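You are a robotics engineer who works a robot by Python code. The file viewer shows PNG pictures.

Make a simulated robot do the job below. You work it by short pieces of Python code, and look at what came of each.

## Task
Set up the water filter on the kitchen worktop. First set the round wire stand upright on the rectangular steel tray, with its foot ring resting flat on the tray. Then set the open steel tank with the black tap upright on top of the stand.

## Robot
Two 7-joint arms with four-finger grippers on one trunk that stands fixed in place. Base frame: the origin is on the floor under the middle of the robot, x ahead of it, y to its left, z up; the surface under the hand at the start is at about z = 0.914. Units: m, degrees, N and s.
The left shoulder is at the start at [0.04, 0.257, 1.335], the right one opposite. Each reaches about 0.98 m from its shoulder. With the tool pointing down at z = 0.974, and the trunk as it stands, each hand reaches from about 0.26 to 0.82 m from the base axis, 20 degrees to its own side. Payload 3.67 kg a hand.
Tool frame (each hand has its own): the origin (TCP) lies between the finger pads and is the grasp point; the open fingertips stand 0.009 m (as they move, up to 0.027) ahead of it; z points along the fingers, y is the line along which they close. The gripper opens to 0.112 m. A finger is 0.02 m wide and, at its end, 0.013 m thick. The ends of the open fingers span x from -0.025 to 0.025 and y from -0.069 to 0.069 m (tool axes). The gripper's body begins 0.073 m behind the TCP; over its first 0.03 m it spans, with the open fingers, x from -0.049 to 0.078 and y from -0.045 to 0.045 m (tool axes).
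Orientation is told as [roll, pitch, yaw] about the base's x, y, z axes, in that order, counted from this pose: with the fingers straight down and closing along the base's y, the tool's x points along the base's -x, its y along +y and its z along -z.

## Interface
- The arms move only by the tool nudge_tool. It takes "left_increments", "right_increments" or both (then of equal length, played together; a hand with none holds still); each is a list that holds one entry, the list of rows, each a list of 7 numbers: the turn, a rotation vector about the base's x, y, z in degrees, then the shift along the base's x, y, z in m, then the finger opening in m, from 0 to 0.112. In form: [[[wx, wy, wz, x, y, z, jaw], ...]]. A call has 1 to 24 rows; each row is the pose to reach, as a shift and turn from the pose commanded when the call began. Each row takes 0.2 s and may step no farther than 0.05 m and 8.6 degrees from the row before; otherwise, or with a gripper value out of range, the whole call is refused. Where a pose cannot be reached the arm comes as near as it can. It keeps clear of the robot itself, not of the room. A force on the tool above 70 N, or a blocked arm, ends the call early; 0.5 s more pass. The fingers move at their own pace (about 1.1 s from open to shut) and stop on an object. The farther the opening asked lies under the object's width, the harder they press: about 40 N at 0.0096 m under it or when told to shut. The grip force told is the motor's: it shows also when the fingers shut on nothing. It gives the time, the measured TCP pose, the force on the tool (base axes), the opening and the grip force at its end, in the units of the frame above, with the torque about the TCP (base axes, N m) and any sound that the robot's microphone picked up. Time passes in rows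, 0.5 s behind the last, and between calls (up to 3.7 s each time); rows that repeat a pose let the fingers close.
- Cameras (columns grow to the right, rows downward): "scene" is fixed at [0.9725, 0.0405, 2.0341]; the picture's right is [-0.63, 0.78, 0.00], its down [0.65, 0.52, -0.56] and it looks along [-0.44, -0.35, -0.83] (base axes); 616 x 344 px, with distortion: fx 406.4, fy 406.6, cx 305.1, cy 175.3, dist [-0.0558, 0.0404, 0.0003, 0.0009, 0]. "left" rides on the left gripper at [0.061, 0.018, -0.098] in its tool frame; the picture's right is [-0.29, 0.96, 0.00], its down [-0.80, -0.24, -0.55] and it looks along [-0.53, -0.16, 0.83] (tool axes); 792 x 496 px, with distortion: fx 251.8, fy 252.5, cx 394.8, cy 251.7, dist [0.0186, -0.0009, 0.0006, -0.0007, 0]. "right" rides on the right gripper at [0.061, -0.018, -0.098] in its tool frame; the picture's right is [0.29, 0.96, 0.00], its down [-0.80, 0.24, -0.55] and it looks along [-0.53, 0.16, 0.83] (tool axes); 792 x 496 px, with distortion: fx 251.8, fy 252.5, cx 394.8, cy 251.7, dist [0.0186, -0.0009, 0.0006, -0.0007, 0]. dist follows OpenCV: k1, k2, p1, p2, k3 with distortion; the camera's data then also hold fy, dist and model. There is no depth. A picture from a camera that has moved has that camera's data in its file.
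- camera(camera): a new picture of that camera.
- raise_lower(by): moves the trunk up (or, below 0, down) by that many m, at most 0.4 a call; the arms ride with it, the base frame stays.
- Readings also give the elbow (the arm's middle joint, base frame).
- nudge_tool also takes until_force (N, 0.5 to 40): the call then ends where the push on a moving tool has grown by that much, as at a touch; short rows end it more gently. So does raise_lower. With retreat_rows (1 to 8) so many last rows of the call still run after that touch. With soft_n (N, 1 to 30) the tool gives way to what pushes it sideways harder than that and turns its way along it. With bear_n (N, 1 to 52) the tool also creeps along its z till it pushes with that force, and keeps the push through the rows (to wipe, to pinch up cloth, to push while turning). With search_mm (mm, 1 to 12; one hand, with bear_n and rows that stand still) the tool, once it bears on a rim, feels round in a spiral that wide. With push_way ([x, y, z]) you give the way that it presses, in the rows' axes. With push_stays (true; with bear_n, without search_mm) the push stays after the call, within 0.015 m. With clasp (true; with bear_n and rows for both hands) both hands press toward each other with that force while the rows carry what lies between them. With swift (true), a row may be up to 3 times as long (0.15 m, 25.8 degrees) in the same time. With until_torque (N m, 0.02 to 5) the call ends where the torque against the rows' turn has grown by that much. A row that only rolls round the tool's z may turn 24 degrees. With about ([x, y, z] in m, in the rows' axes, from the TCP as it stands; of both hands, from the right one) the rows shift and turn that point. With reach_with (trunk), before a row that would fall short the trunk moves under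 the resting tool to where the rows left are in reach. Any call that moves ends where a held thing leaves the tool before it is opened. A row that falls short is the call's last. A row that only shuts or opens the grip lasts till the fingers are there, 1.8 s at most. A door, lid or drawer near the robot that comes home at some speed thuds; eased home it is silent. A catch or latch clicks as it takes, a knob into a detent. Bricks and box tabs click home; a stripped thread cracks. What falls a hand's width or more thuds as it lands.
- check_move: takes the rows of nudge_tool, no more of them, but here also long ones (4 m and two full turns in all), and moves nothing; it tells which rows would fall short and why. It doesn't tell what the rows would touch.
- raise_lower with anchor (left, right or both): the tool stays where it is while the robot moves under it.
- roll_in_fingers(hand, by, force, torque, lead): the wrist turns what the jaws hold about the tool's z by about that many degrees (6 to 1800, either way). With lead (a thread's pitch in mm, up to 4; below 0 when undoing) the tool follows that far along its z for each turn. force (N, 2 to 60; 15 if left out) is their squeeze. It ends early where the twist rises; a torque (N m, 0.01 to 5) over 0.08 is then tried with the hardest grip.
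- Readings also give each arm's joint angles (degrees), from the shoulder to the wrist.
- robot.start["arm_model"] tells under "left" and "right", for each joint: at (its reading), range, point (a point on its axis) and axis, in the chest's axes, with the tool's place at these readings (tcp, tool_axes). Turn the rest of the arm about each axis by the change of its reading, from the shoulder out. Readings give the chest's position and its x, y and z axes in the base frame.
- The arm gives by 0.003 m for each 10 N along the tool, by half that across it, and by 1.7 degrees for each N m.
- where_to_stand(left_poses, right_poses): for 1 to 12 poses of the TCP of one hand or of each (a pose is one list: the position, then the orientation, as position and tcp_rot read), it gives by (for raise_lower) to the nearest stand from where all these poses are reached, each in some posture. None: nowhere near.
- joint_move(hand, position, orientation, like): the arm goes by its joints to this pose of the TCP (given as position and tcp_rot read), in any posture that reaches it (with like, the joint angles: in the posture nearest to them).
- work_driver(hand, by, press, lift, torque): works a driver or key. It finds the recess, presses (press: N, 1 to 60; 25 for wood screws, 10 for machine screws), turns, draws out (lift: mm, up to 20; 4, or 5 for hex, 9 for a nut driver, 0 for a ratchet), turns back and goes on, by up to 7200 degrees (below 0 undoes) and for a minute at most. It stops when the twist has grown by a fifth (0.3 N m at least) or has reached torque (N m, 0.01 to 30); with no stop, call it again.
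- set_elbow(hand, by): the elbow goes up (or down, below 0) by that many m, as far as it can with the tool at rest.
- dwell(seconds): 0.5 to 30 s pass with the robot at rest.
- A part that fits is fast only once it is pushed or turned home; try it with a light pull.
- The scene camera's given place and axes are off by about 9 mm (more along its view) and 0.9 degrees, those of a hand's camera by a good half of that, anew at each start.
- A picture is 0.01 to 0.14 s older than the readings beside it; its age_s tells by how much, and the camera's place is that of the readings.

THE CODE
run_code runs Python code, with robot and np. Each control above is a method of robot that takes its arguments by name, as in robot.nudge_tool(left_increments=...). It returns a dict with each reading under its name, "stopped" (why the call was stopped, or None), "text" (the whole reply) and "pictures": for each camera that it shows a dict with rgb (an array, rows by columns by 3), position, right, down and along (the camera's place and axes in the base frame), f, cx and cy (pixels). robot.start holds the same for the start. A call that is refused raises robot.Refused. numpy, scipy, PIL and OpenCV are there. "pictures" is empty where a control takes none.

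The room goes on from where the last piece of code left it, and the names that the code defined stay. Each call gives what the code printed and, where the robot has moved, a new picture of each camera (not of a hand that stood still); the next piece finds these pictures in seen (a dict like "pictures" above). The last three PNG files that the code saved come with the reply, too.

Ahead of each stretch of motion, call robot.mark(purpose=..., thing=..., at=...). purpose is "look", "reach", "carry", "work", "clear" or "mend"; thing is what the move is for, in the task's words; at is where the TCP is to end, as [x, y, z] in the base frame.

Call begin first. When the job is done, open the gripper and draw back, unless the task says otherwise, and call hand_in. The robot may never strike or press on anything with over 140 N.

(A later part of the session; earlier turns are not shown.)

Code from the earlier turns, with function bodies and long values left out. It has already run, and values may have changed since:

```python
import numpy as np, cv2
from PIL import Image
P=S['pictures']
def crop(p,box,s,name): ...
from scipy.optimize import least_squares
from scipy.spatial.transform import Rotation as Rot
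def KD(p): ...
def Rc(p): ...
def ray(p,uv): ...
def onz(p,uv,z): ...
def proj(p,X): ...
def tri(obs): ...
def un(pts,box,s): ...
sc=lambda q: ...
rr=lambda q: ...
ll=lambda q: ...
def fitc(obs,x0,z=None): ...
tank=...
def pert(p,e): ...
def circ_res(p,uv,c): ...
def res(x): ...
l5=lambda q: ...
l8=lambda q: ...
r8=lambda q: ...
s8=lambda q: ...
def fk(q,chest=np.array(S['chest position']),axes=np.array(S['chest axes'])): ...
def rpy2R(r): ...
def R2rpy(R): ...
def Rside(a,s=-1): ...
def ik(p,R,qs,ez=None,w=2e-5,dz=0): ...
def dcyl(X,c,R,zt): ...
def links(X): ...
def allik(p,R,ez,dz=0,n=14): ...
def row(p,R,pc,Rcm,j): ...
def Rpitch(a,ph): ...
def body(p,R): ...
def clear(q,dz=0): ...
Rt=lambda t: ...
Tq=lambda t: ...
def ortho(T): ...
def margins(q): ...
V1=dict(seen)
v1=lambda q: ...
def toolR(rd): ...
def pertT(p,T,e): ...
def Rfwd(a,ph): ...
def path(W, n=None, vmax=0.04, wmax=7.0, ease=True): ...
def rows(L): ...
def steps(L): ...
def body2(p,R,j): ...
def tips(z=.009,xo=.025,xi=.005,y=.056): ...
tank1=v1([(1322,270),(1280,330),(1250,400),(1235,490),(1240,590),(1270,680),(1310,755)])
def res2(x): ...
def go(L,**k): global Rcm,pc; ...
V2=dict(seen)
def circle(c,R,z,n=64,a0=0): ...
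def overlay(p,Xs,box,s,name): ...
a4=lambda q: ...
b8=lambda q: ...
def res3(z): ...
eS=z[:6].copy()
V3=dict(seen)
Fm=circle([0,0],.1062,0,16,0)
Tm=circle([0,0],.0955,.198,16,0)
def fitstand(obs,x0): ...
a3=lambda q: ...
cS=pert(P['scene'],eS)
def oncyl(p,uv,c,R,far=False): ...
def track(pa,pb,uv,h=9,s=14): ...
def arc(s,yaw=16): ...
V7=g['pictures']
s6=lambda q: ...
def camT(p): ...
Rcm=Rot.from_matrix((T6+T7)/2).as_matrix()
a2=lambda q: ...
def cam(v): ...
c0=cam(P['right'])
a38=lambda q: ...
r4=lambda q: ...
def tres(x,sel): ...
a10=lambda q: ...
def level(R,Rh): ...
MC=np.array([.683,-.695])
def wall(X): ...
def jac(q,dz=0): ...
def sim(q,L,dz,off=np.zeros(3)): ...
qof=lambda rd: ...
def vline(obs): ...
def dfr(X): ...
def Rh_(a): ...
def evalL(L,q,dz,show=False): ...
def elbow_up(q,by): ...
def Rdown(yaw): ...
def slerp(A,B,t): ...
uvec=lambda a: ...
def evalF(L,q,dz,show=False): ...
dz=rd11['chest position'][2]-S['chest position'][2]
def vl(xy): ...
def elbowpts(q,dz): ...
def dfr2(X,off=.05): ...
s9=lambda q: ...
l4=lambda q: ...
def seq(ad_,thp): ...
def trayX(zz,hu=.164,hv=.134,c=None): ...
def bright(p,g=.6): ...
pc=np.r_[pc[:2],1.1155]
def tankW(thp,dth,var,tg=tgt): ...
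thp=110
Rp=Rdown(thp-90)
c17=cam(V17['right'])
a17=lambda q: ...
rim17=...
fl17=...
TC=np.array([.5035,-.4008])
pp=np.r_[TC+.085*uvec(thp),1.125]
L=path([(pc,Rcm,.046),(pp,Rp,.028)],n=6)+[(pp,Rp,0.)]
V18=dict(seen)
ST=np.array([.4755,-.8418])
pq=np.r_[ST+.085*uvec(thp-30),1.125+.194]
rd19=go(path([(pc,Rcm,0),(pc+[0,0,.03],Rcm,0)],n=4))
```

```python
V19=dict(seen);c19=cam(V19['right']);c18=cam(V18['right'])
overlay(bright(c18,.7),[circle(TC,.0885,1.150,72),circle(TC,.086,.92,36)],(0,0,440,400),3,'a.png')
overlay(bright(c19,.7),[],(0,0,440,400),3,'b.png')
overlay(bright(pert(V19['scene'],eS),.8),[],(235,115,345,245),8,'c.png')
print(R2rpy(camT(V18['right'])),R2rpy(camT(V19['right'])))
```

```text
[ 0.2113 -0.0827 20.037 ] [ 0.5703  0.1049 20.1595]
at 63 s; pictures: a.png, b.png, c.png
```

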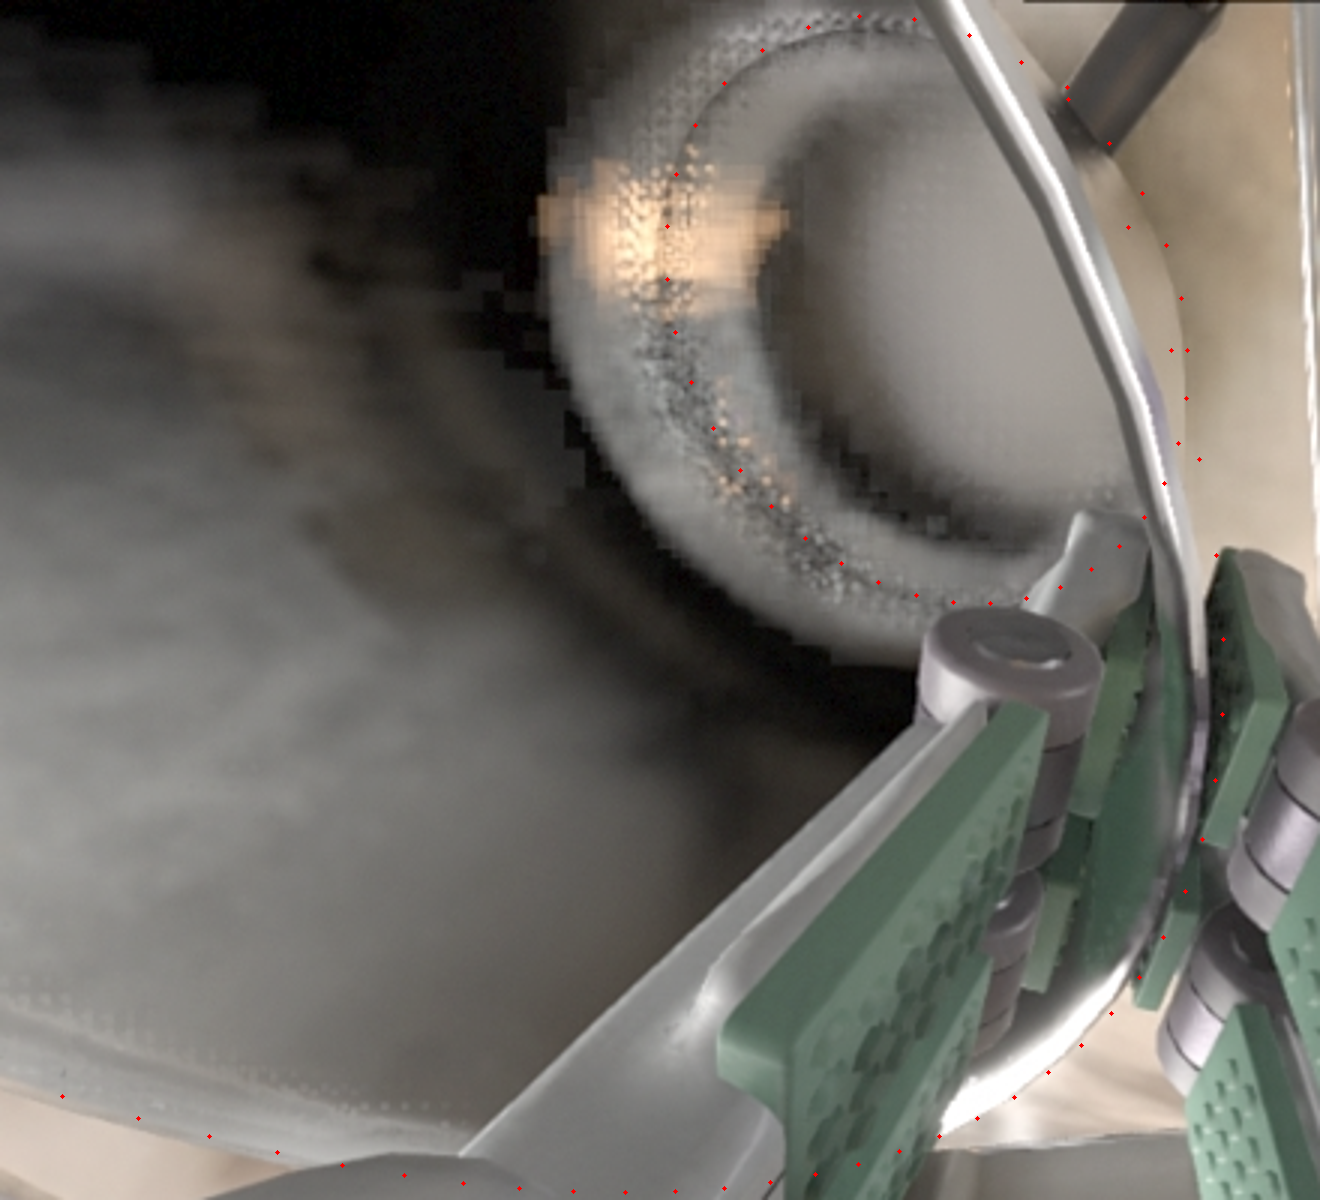

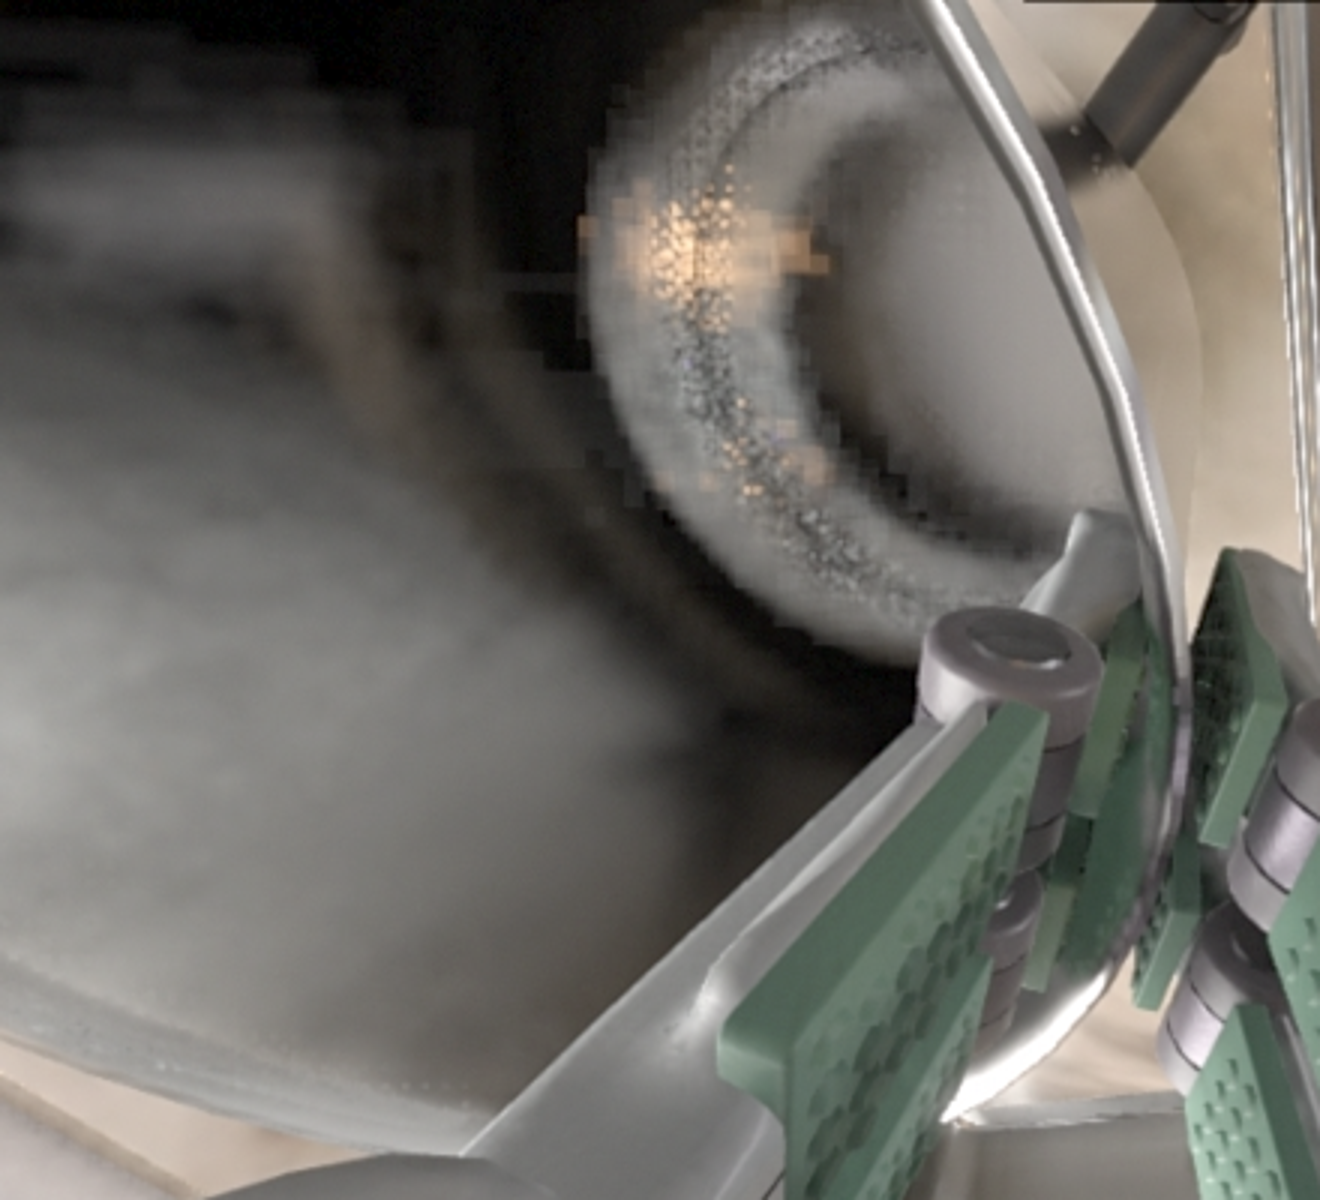

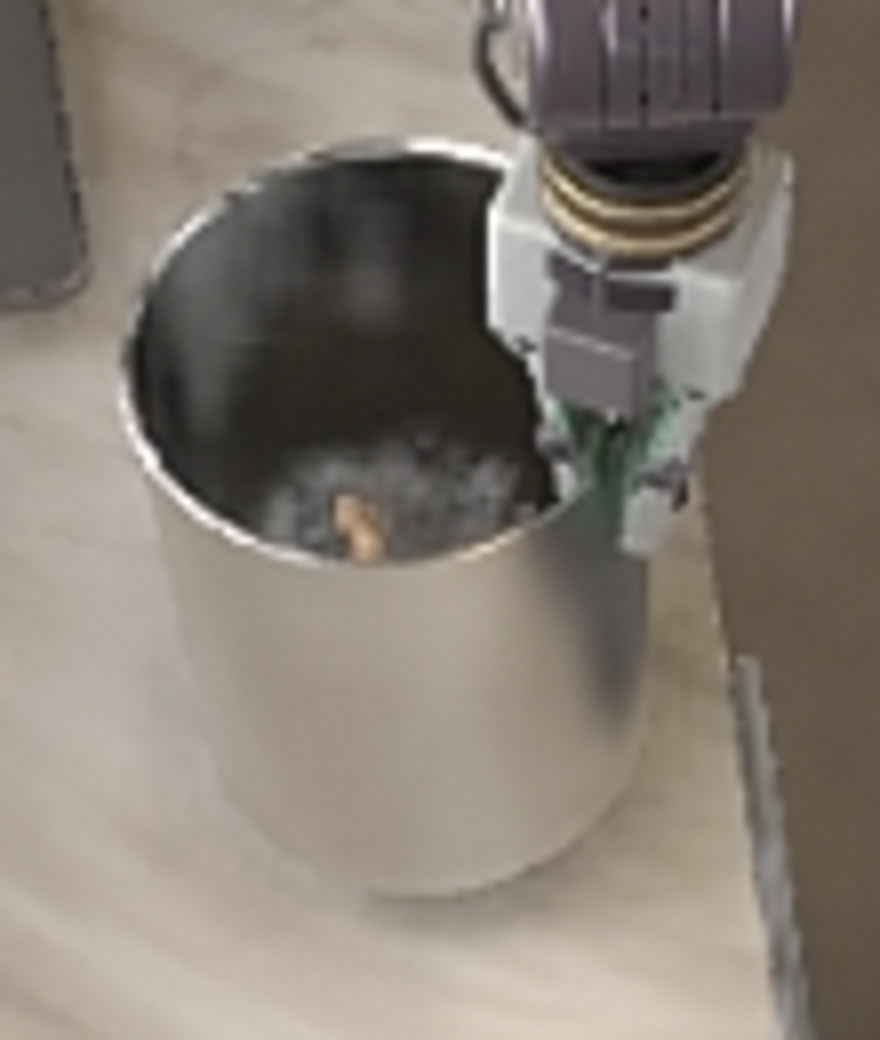

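```python
from scipy.spatial import cKDTree
def cres(c,uv,o,R,rad,h):
    X=circle([0,0],rad,h,720)@R.T+o;ok=((X-c['position'])@c['along'])/np.linalg.norm(X-c['position'],axis=1)>.35
    U=proj(c,X);U[~ok]=1e5;i=cKDTree(U).query(uv)[1];t=proj(c,X[(i+1)%720])-proj(c,X[i-1]);t/=np.linalg.norm(t,axis=1,keepdims=True);e=uv-U[i]
    return e[:,0]*t[:,1]-e[:,1]*t[:,0]
H=.234
def fittank(obs,x0):
    def f(x):
        R=Rot.from_rotvec(np.r_[x[3:5],0]).as_matrix()
        return np.concatenate([cres(c,uv,x[:3],R,rad,h)/s for c,uv,rad,h,s in obs])
    o=least_squares(f,x0,diff_step=None,x_scale=.01);R=Rot.from_rotvec(np.r_[o.x[3:5],0]).as_matrix()
    print('bottom',o.x[:3],'tilt',np.degrees(o.x[3:5]).round(2),'top',o.x[:3]+R[:,2]*H,'rms',o.fun.std().round(2));return o.x[:3],R
s19=lambda q:un(q,(235,115),8)
ob18=[(c18,a17([(940,10),(1000,115),(1050,200),(1095,300),(1135,400),(1160,490),(1185,580),(1198,700),(1190,810)]),.088,H,1.5),(c18,a17([(5,1085),(150,1128),(290,1163),(970,1118),(1060,1055),(1120,990)]),.089,H,1.5),(c18,a17([(860,32),(790,50),(730,88),(692,135),(668,230),(672,330),(710,430),(770,510),(850,572),(930,600)]),.085,.004,1.5)]
o18,R18=fittank(ob18,np.r_[TC,.916,0,0])
hand19=[(a17([(928,10),(985,115),(1037,200),(1080,300),(1120,400),(1143,490),(1166,580),(1182,700),(1175,810)]),.088,H,1.5),(a17([(5,1035),(150,1095),(330,1152),(970,1112),(1060,1040),(1110,985)]),.089,H,1.5),(a17([(900,48),(830,62),(770,95),(725,148),(697,250),(703,350),(740,440),(795,520),(870,580),(940,605)]),.085,.004,1.5),(a17([(1140,175),(1175,245),(1197,320)]),.087,.002,1.)]
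ob19=[(c19,)+h for h in hand19]
o19,R19=fittank(ob19,np.r_[TC,.94,0,0])
obs19=[(cS,s19([(128,380),(150,275),(240,195),(350,150),(440,150),(500,162),(150,465),(230,535),(340,565),(450,560),(530,530)]),.088,H,.7),(cS,s19([(270,835),(340,880),(420,897),(500,878),(570,835),(625,770)]),.087,.002,.7)]
fittank(obs19,np.r_[TC,.94,0,0]);fittank(ob19+obs19,np.r_[TC,.94,0,0]);print(pc)
```

```text
bottom [ 0.5073 -0.402   0.9149] tilt [-0.41  0.13] top [ 0.5079 -0.4003  1.1489] rms 0.61
bottom [ 0.5023 -0.3924  0.9426] tilt [2.04 1.  ] top [ 0.5064 -0.4007  1.1764] rms 0.8
bottom [ 0.4949 -0.4008  0.9277] tilt [1.44 1.5 ] top [ 0.501  -0.4067  1.1616] rms 0.49
bottom [ 0.5023 -0.3927  0.9424] tilt [1.85 1.07] top [ 0.5067 -0.4003  1.1762] rms 0.94
[ 0.4744 -0.3209  1.155 ]
at 63 s; pictures: none, as the robot has not moved
```

```python
o19,R19=fittank(ob19+obs19,np.r_[TC,.94,0,0])
ot=Rcm.T@(o19-pc);Rt2=Rcm.T@R19
Rq=level(Rdown(thp-120),Rt2);pq=np.r_[ST,1.110]-Rq@ot;print(pq,R2rpy(Rq))
W=[(pc,Rcm,0),(pc+[0,-.04,.12],slerp(Rcm,Rq,.15),0),(np.array([.48,-.50,1.365]),slerp(Rcm,Rq,.5),0),(pq+[0,.07,.05],Rq,0),(pq+[0,0,.035],Rq,0)]
L=path(W,n=22);t=robot.check_move(right_increments=rows(L+[(pq,Rq,0)]))['text']
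Bm=circle([0,0],.088,0,32)
ms=min(dcyl((Bm@Rt2.T+ot)@R.T+p,ST,.1,1.125) for p,R,j in L);mm=min(dcyl((Bm@Rt2.T+ot)@R.T+p,MC,.064,1.11) for p,R,j in L)
q=qof(rd19);Q=[]
for p,R,j in L:q,e=ik(p,R,q,dz=dz);Q.append(q)
print(t,steps(L),ms,mm,Q[-1].round(0),min(dfr2(elbowpts(q,dz)) for q in Q))
if t.startswith('every') and ms>.018 and mm>.04:
    robot.mark(purpose='carry',thing='open steel tank with the black tap',at=pq.tolist())
    rd20=go(L)
```

```text
bottom [ 0.5023 -0.3927  0.9424] tilt [1.85 1.07] top [ 0.5067 -0.4003  1.1762] rms 0.94
[ 0.4872 -0.7578  1.3196] [-2.1072 -0.3721 -9.9932]
every row is in reach (np.float64(0.0315), np.float64(2.98), 22) 0.01999923718243557 0.07030170478184132 [ 110.   76.  -86.   57.   79. -111.  -11.] 0.04415770139282488
time_s: 68.1
right_position: [0.4861, -0.7595, 1.3528]
right_tcp_rot: [-2.3, -0.5, -9.9]
right_force: [0.5, 1.0, -9.8]
right_ft_torque: [0.82, -0.1, -0.04]
right_width: 0.0087
right_gripper_force: 39.8
right_joint angles: [110.0, 77.4, -85.3, 59.9, 78.7, -111.9, -10.2]
right_elbow: [0.1399, -0.596, 1.4262]
right joints allow a turn about the tool's z of: [180.0, -160.0]
trunk travel left (down, up): [-0.51, 0.004] 
stopped: None
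at 68 s; pictures: scene, right
```

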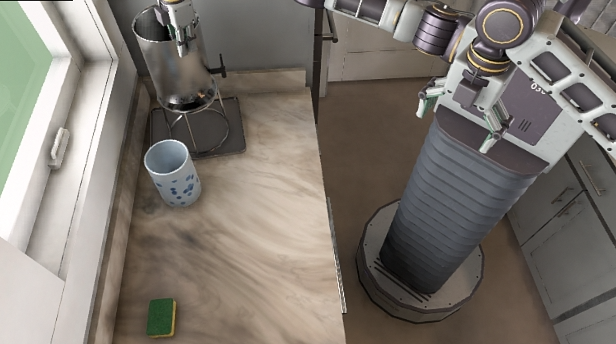

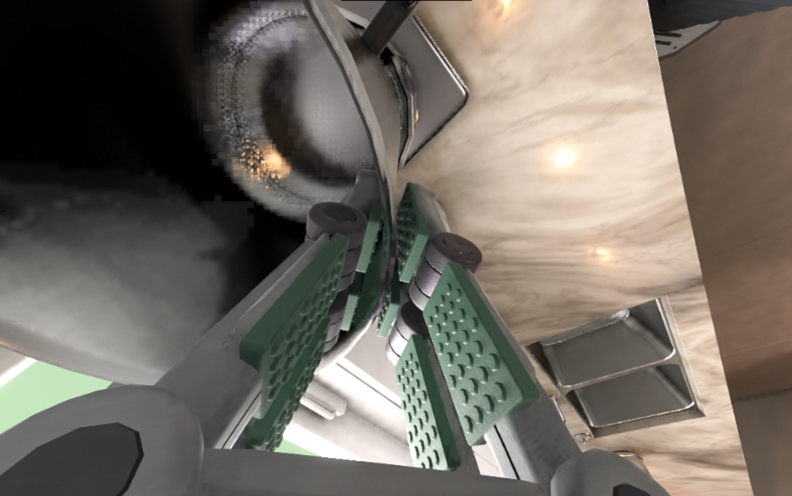

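```python
V20=dict(seen);c20=cam(V20['right']);T20=camT(V20['right']);T19=camT(V19['right'])
oc=T19.T@(o19-c19['position']);Rcc=T19.T@R19
o20=c20['position']+T20@oc;R20=T20@Rcc;print(o20,R20[:,2])
RS0=Rot.from_euler('z',-45.6,degrees=True).as_matrix();oS0=np.r_[ST,.9232]
Xs=[Fm@RS0.T+oS0,Tm@RS0.T+oS0]
overlay(bright(c20,.6),Xs+[circle([0,0],.087,.002,72)@R20.T+o20],(310,0,480,200),6,'a.png')
cS20=pert(V20['scene'],eS)
overlay(bright(cS20,.6),[],(120,0,250,165),7,'b.png')
overlay(bright(c20,.7),[circle([0,0],.088,H,72)@R20.T+o20,circle([0,0],.085,.004,36)@R20.T+o20],(0,0,440,400),3,'c.png')
```

```text
[ 0.4767 -0.8463  1.145 ] [-0.0012  0.0124  0.9999]
at 68 s; pictures: a.png, b.png, c.png
```

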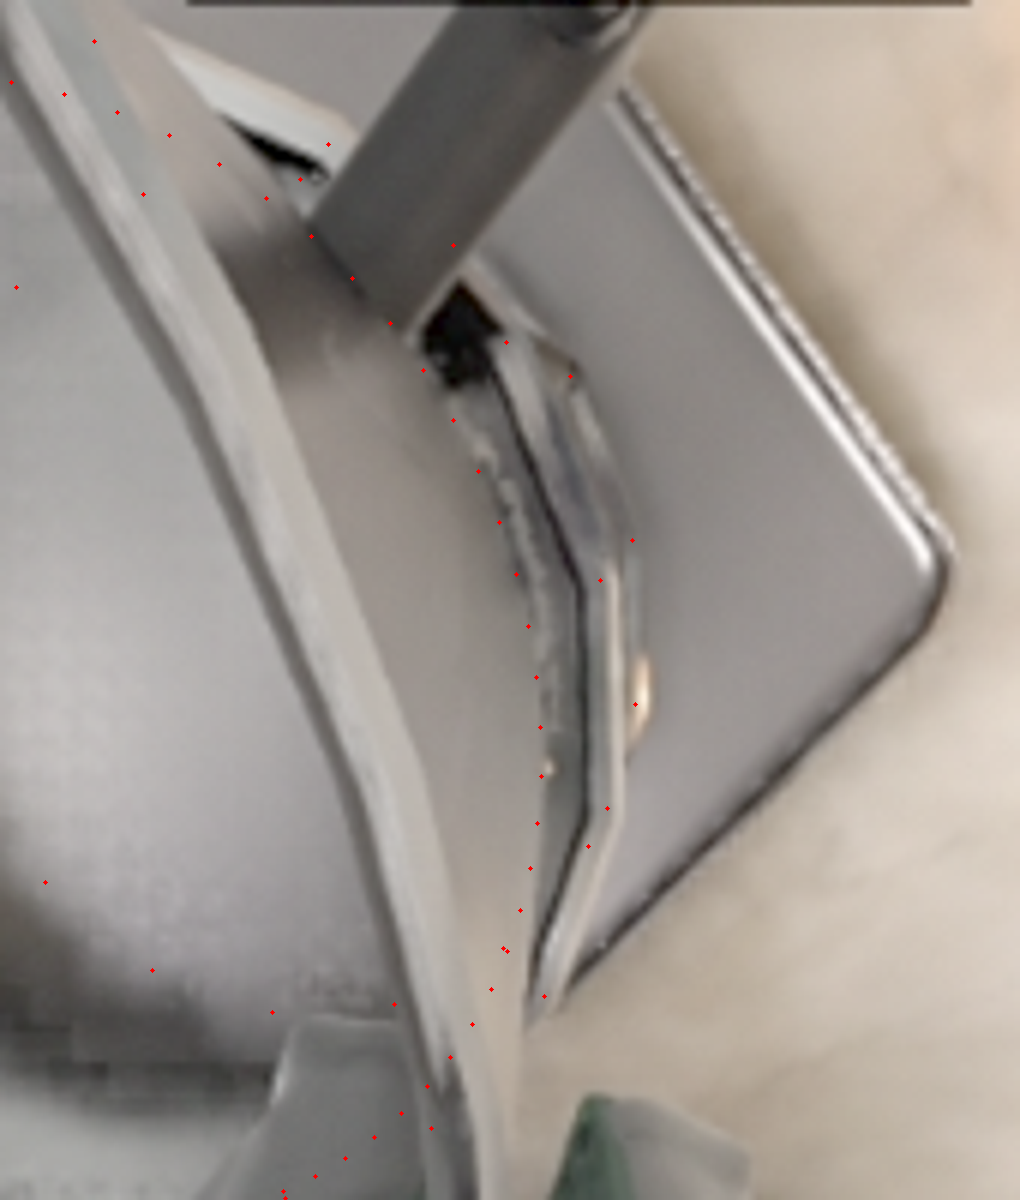

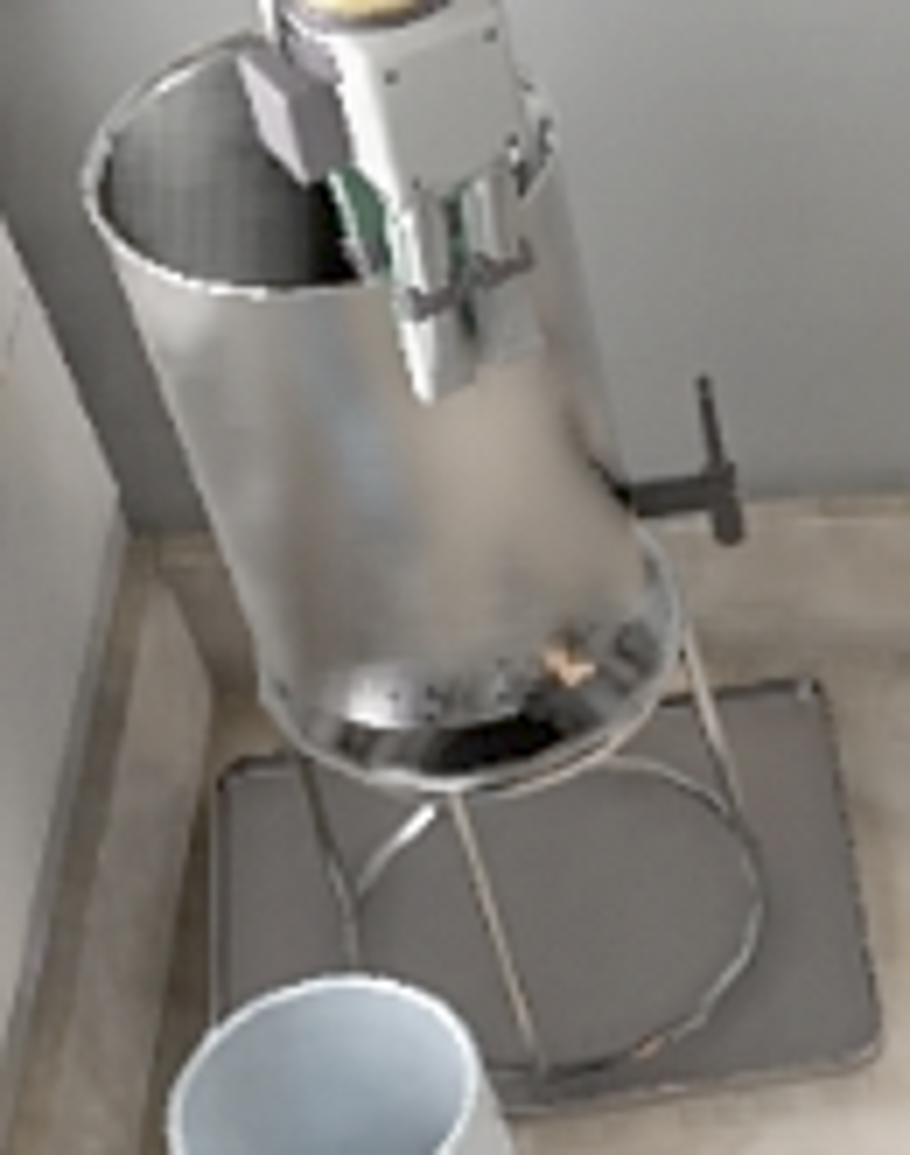

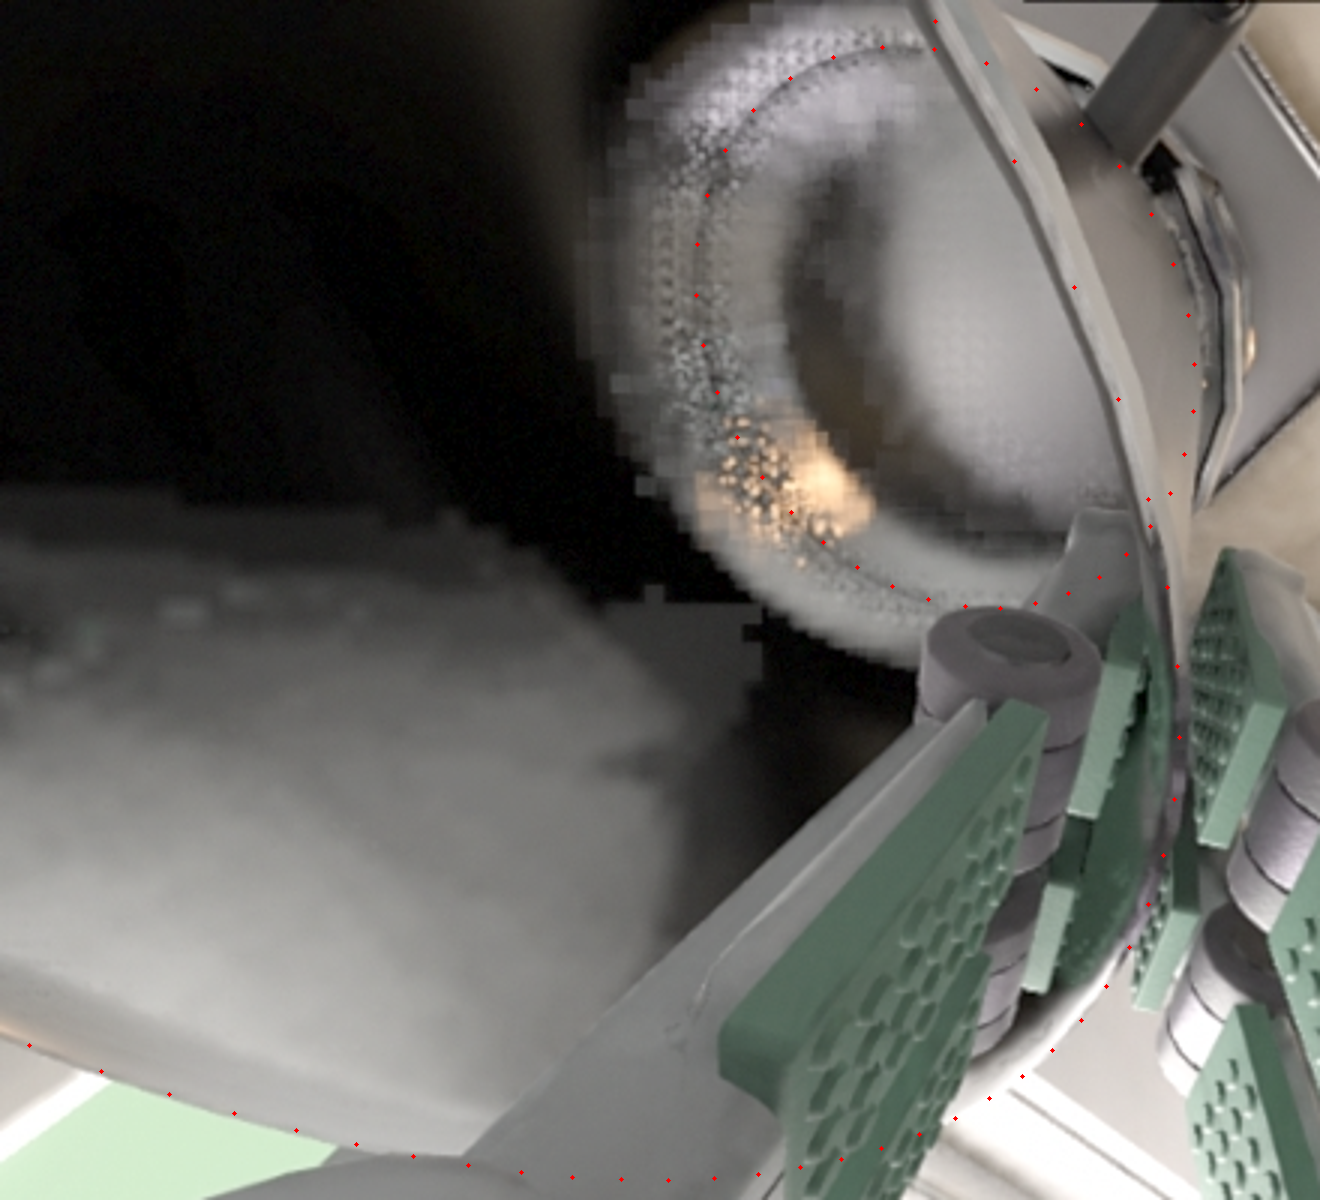

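```python
overlay(bright(cS20,.6),[Tm@RS0.T+oS0,circle([0,0],.087,.002,36)@R20.T+o20,circle([0,0],.088,H,36)@R20.T+o20],(125,0,235,125),10,'b.png')
a20=lambda q:un(q,(310,0),6)
Xv=onz(c20,a20([(505,345),(597,578),(603,825),(540,1005)]),1.1212);Tw=Tm@RS0.T+oS0
print([ (x_-Tw[np.linalg.norm(Tw-x_,axis=1).argmin()]).round(4) for x_ in Xv])
Xi=onz(c20,a20([(490,365),(535,480),(575,590),(582,700),(583,820),(555,900)]),1.1212);Xb=onz(c20,a20([(215,140),(290,208),(445,390),(485,470),(520,560),(540,660),(546,760),(535,880)]),1.147)
for X in(Xi,Xb):
    d_=X[:,:2]-ST;print(np.linalg.norm(d_,axis=1),np.degrees(np.arctan2(d_[:,1],d_[:,0])).round())
```

```text
[array([ 0.0004, -0.0001,  0.    ]), array([-0.0002, -0.0005,  0.    ]), array([ 0.003 , -0.0003,  0.    ]), array([ 0.0019, -0.0006,  0.    ])]
[0.0915 0.0897 0.0909 0.0897 0.0912 0.0897] [134. 123. 112. 101.  88.  78.]
[0.0867 0.0849 0.0842 0.0838 0.0839 0.0835 0.0834 0.0841] [163. 155. 134. 126. 117. 107.  96.  83.]
at 68 s; pictures: b.png
```

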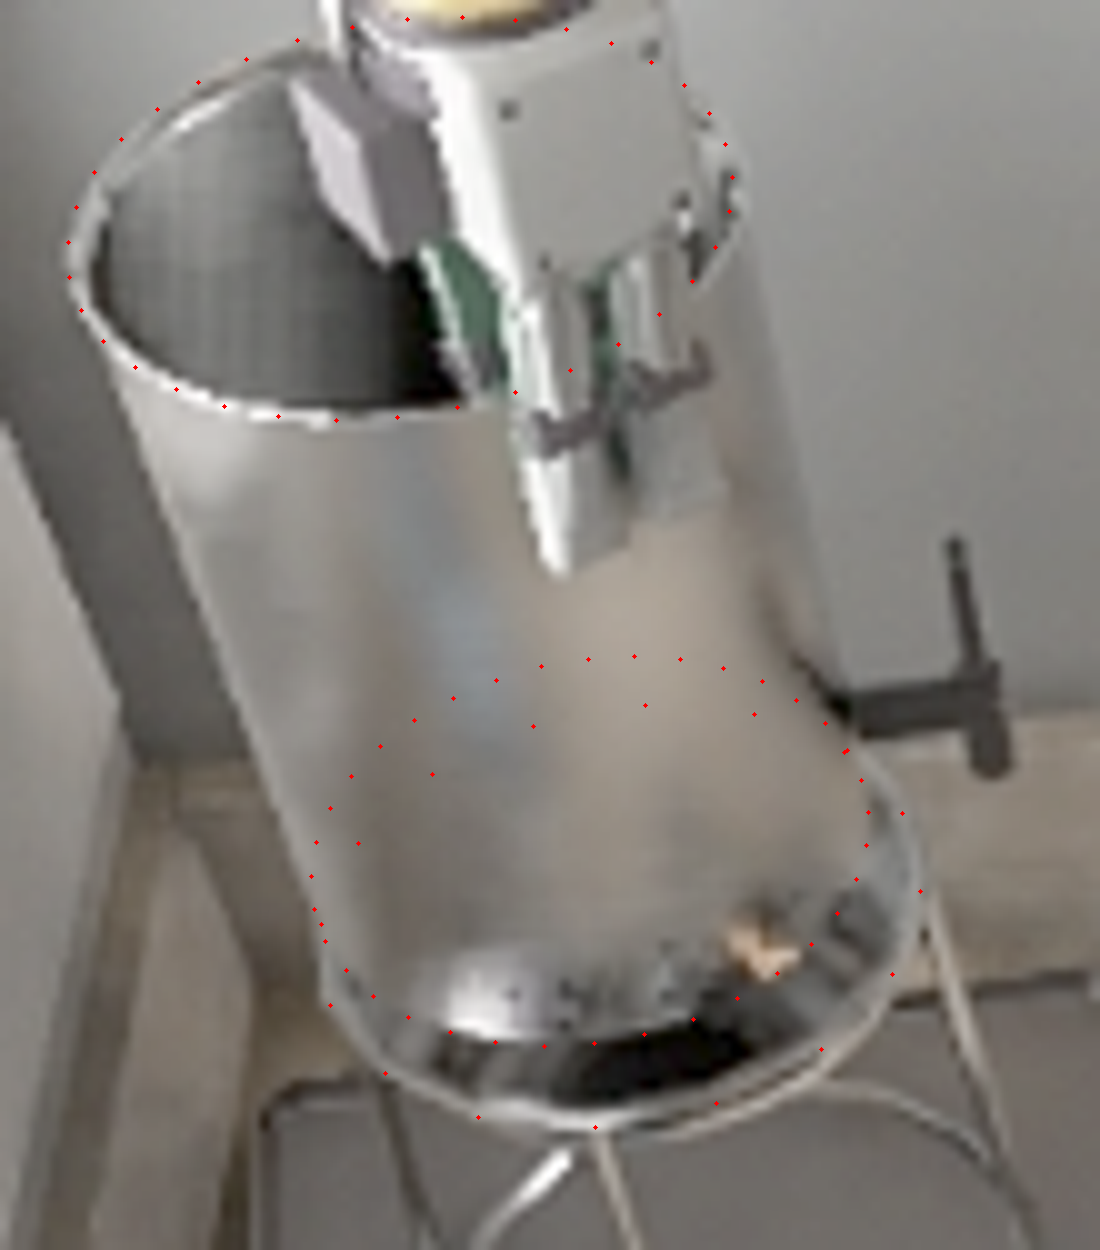

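```python
pc0,Rc0=pc.copy(),Rcm.copy();ob0=pc0+Rc0@ot
dzs=np.cumsum([.003,.004,.004,.004,.003,.002,.002,.002,.002,.002,.002,.002]+[.0012]*8)
L=[]
for d_ in dzs:
    s=min(1,d_/.011);Rx=Rot.from_euler('x',.6*s,degrees=True).as_matrix()
    L.append((ob0+Rx@(pc0-ob0)+np.array([.0003*s,.0036*s,-d_]),Rx@Rc0,0.))
rd21=go(L,until_force=7.5)
```

```text
time_s: 72.0
right_position: [0.4881, -0.7576, 1.3191]
right_tcp_rot: [-1.9, 0.0, -10.0]
right_force: [-0.9, 0.1, -7.3]
right_ft_torque: [0.6, 0.03, -0.01]
right_width: 0.0087
right_gripper_force: 40.3
right_joint angles: [106.1, 79.2, -85.4, 62.0, 80.7, -108.8, -8.9]
right_elbow: [0.1314, -0.5955, 1.4184]
right joints allow a turn about the tool's z of: [180.0, -160.0]
trunk travel left (down, up): [-0.51, 0.004]
stopped in row 17 (right hand): the force on the tool changed by as much as was asked; the commanded pose now lies on the row's line, as far along as the tool got 
stopped: stopped in row 17 (right hand): the force on the tool changed by as much as was asked; the commanded pose now lies on the row's line, as far along as the tool got
at 72 s; pictures: scene, right
```

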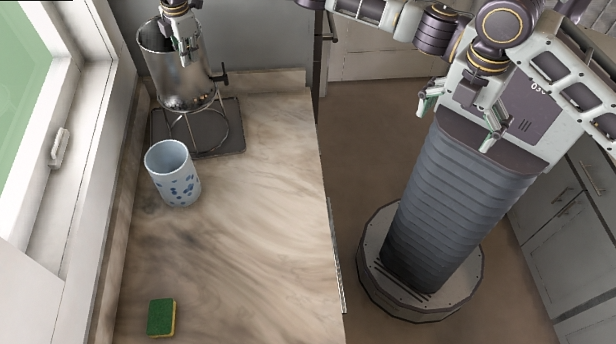

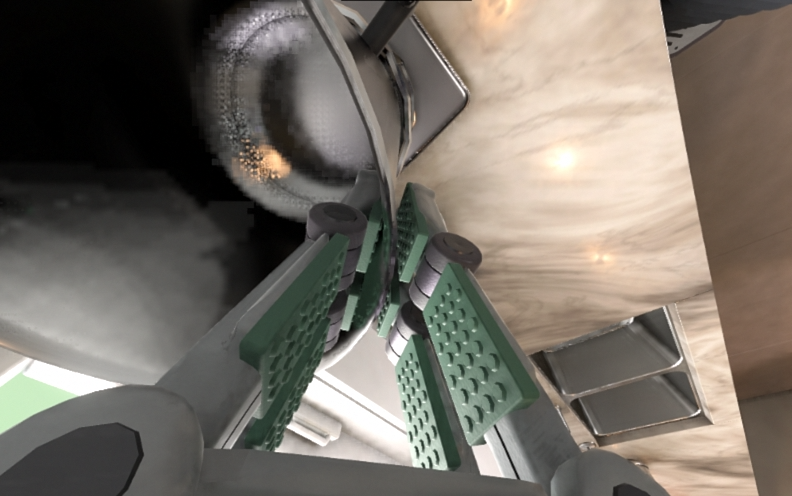

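```python
V21=dict(seen)
pc=np.r_[pc[:2],1.3195]
pr=pc+[0,0,-.0015];Re_=Rdown(-5);pend=np.array([.47,-.60,1.41])
L=[(pr,Rcm,0.),(pr,Rcm,.03)]+path([(pr,Rcm,.03),(pr+[0,0,.06],Rcm,.036),(pr+[0,.015,.083],Rcm,.045),(pend,Re_,.08)],n=12)
t=robot.check_move(right_increments=rows(L))['text'];print(t,steps(L))
if t.startswith('every'):
    robot.mark(purpose='clear',thing='open steel tank with the black tap',at=pend.tolist())
    rd22=go(L)
```

```text
every row is in reach (np.float64(0.0263), np.float64(1.16), 14)
time_s: 75.3
right_position: [0.4717, -0.6012, 1.4126]
right_tcp_rot: [-0.2, 0.1, -5.0]
right_force: [-0.3, 0.1, -0.6]
right_ft_torque: [-0.01, -0.01, -0.03]
right_width: 0.0804
right_gripper_force: 0.1
right_joint angles: [146.1, 79.0, -120.1, 84.9, 97.4, -115.8, 9.8]
right_elbow: [0.1072, -0.5956, 1.459]
right joints allow a turn about the tool's z of: [160.0, -180.0]
trunk travel left (down, up): [-0.51, 0.004] 
stopped: None
at 75 s; pictures: scene, right
```

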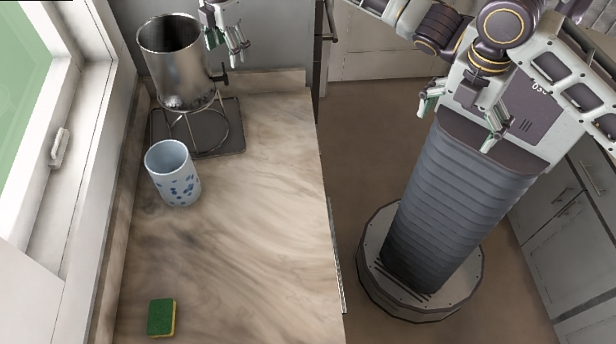

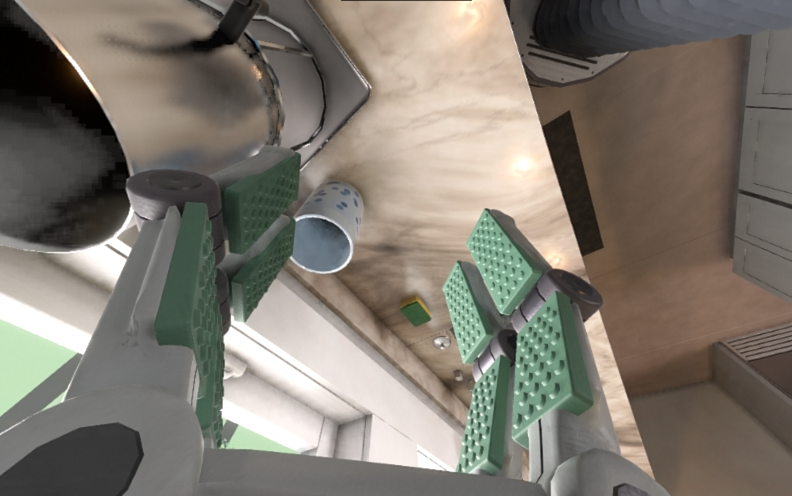

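```python
V22=dict(seen);c22=cam(V22['right']);cS22=pert(V22['scene'],eS)
Xs=[Fm@RS0.T+oS0,Tm@RS0.T+oS0,circle(ST,.088,1.344,36),trayX(.932)]
overlay(bright(cS22,.65),Xs,(120,0,260,215),6,'a.png')
overlay(bright(c22,.7),Xs,(0,0,400,290),3,'b.png')
Image.fromarray(np.abs(V22['scene']['rgb'].astype(int)-P['scene']['rgb']).clip(0,85).astype(np.uint8)*3).resize((1232,688)).save('c.png')
```

```text
at 75 s; pictures: a.png, b.png, c.png
```

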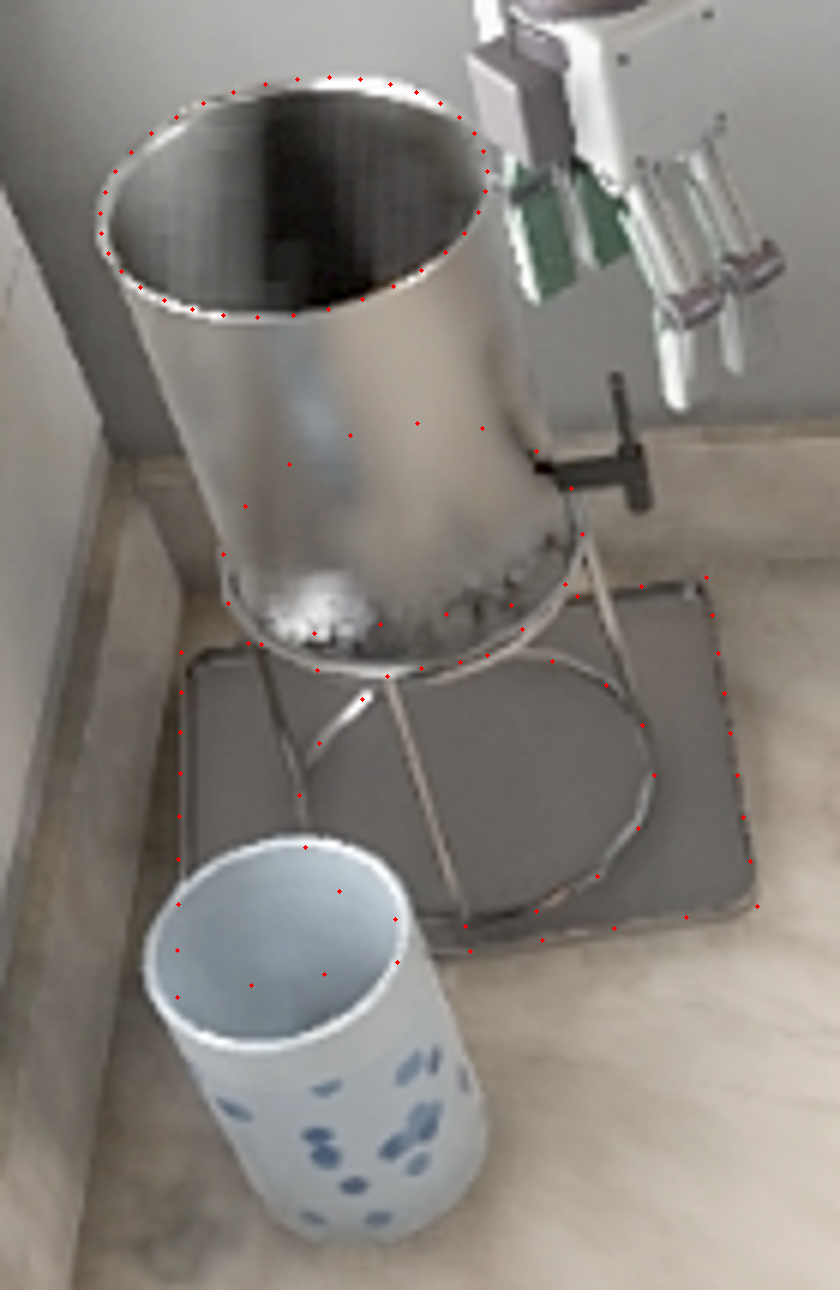

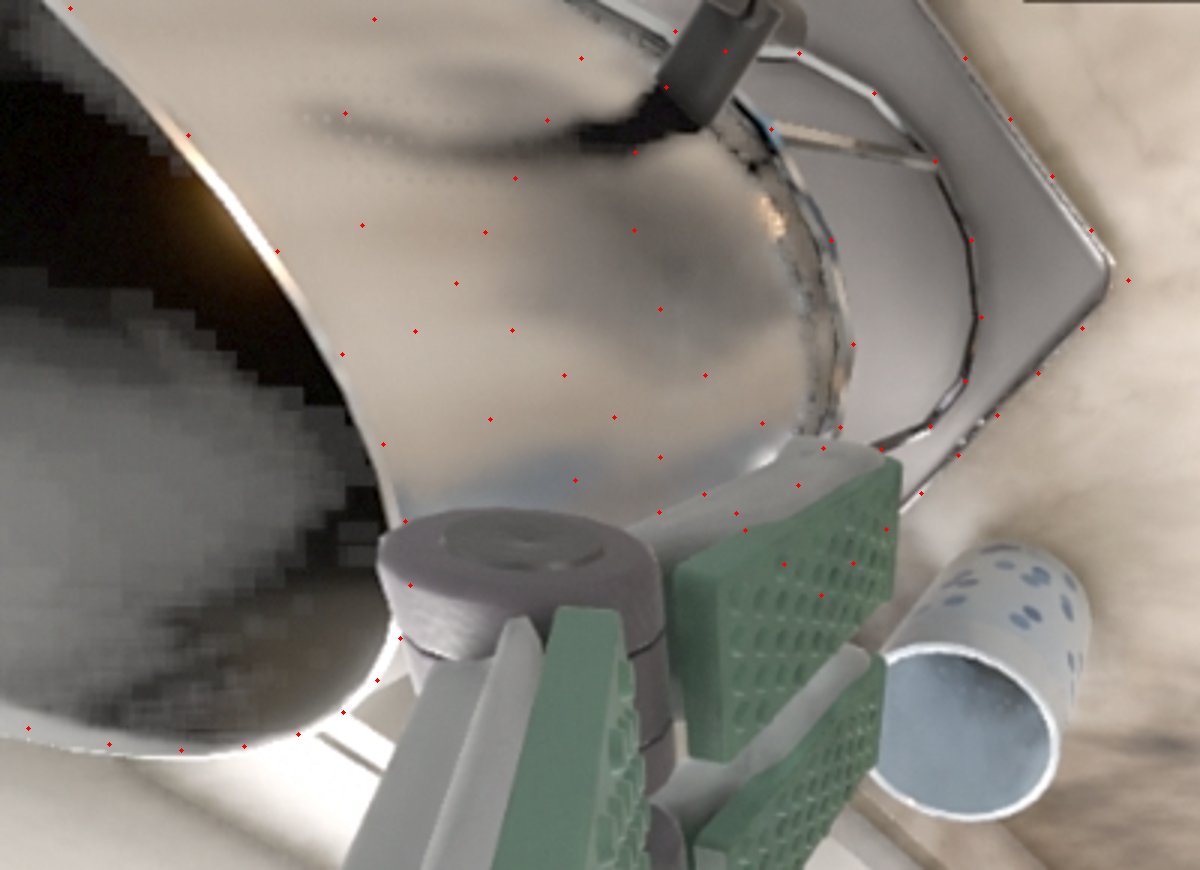

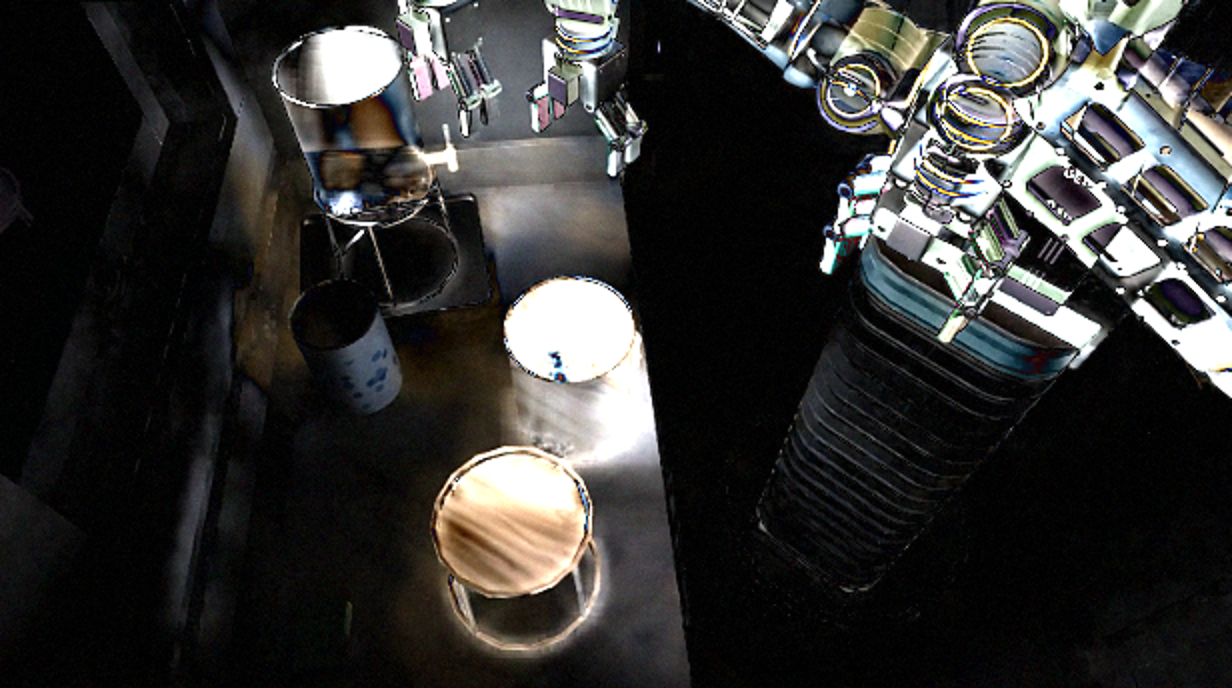

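Request:
hand_in()

```text
Handed in.
```

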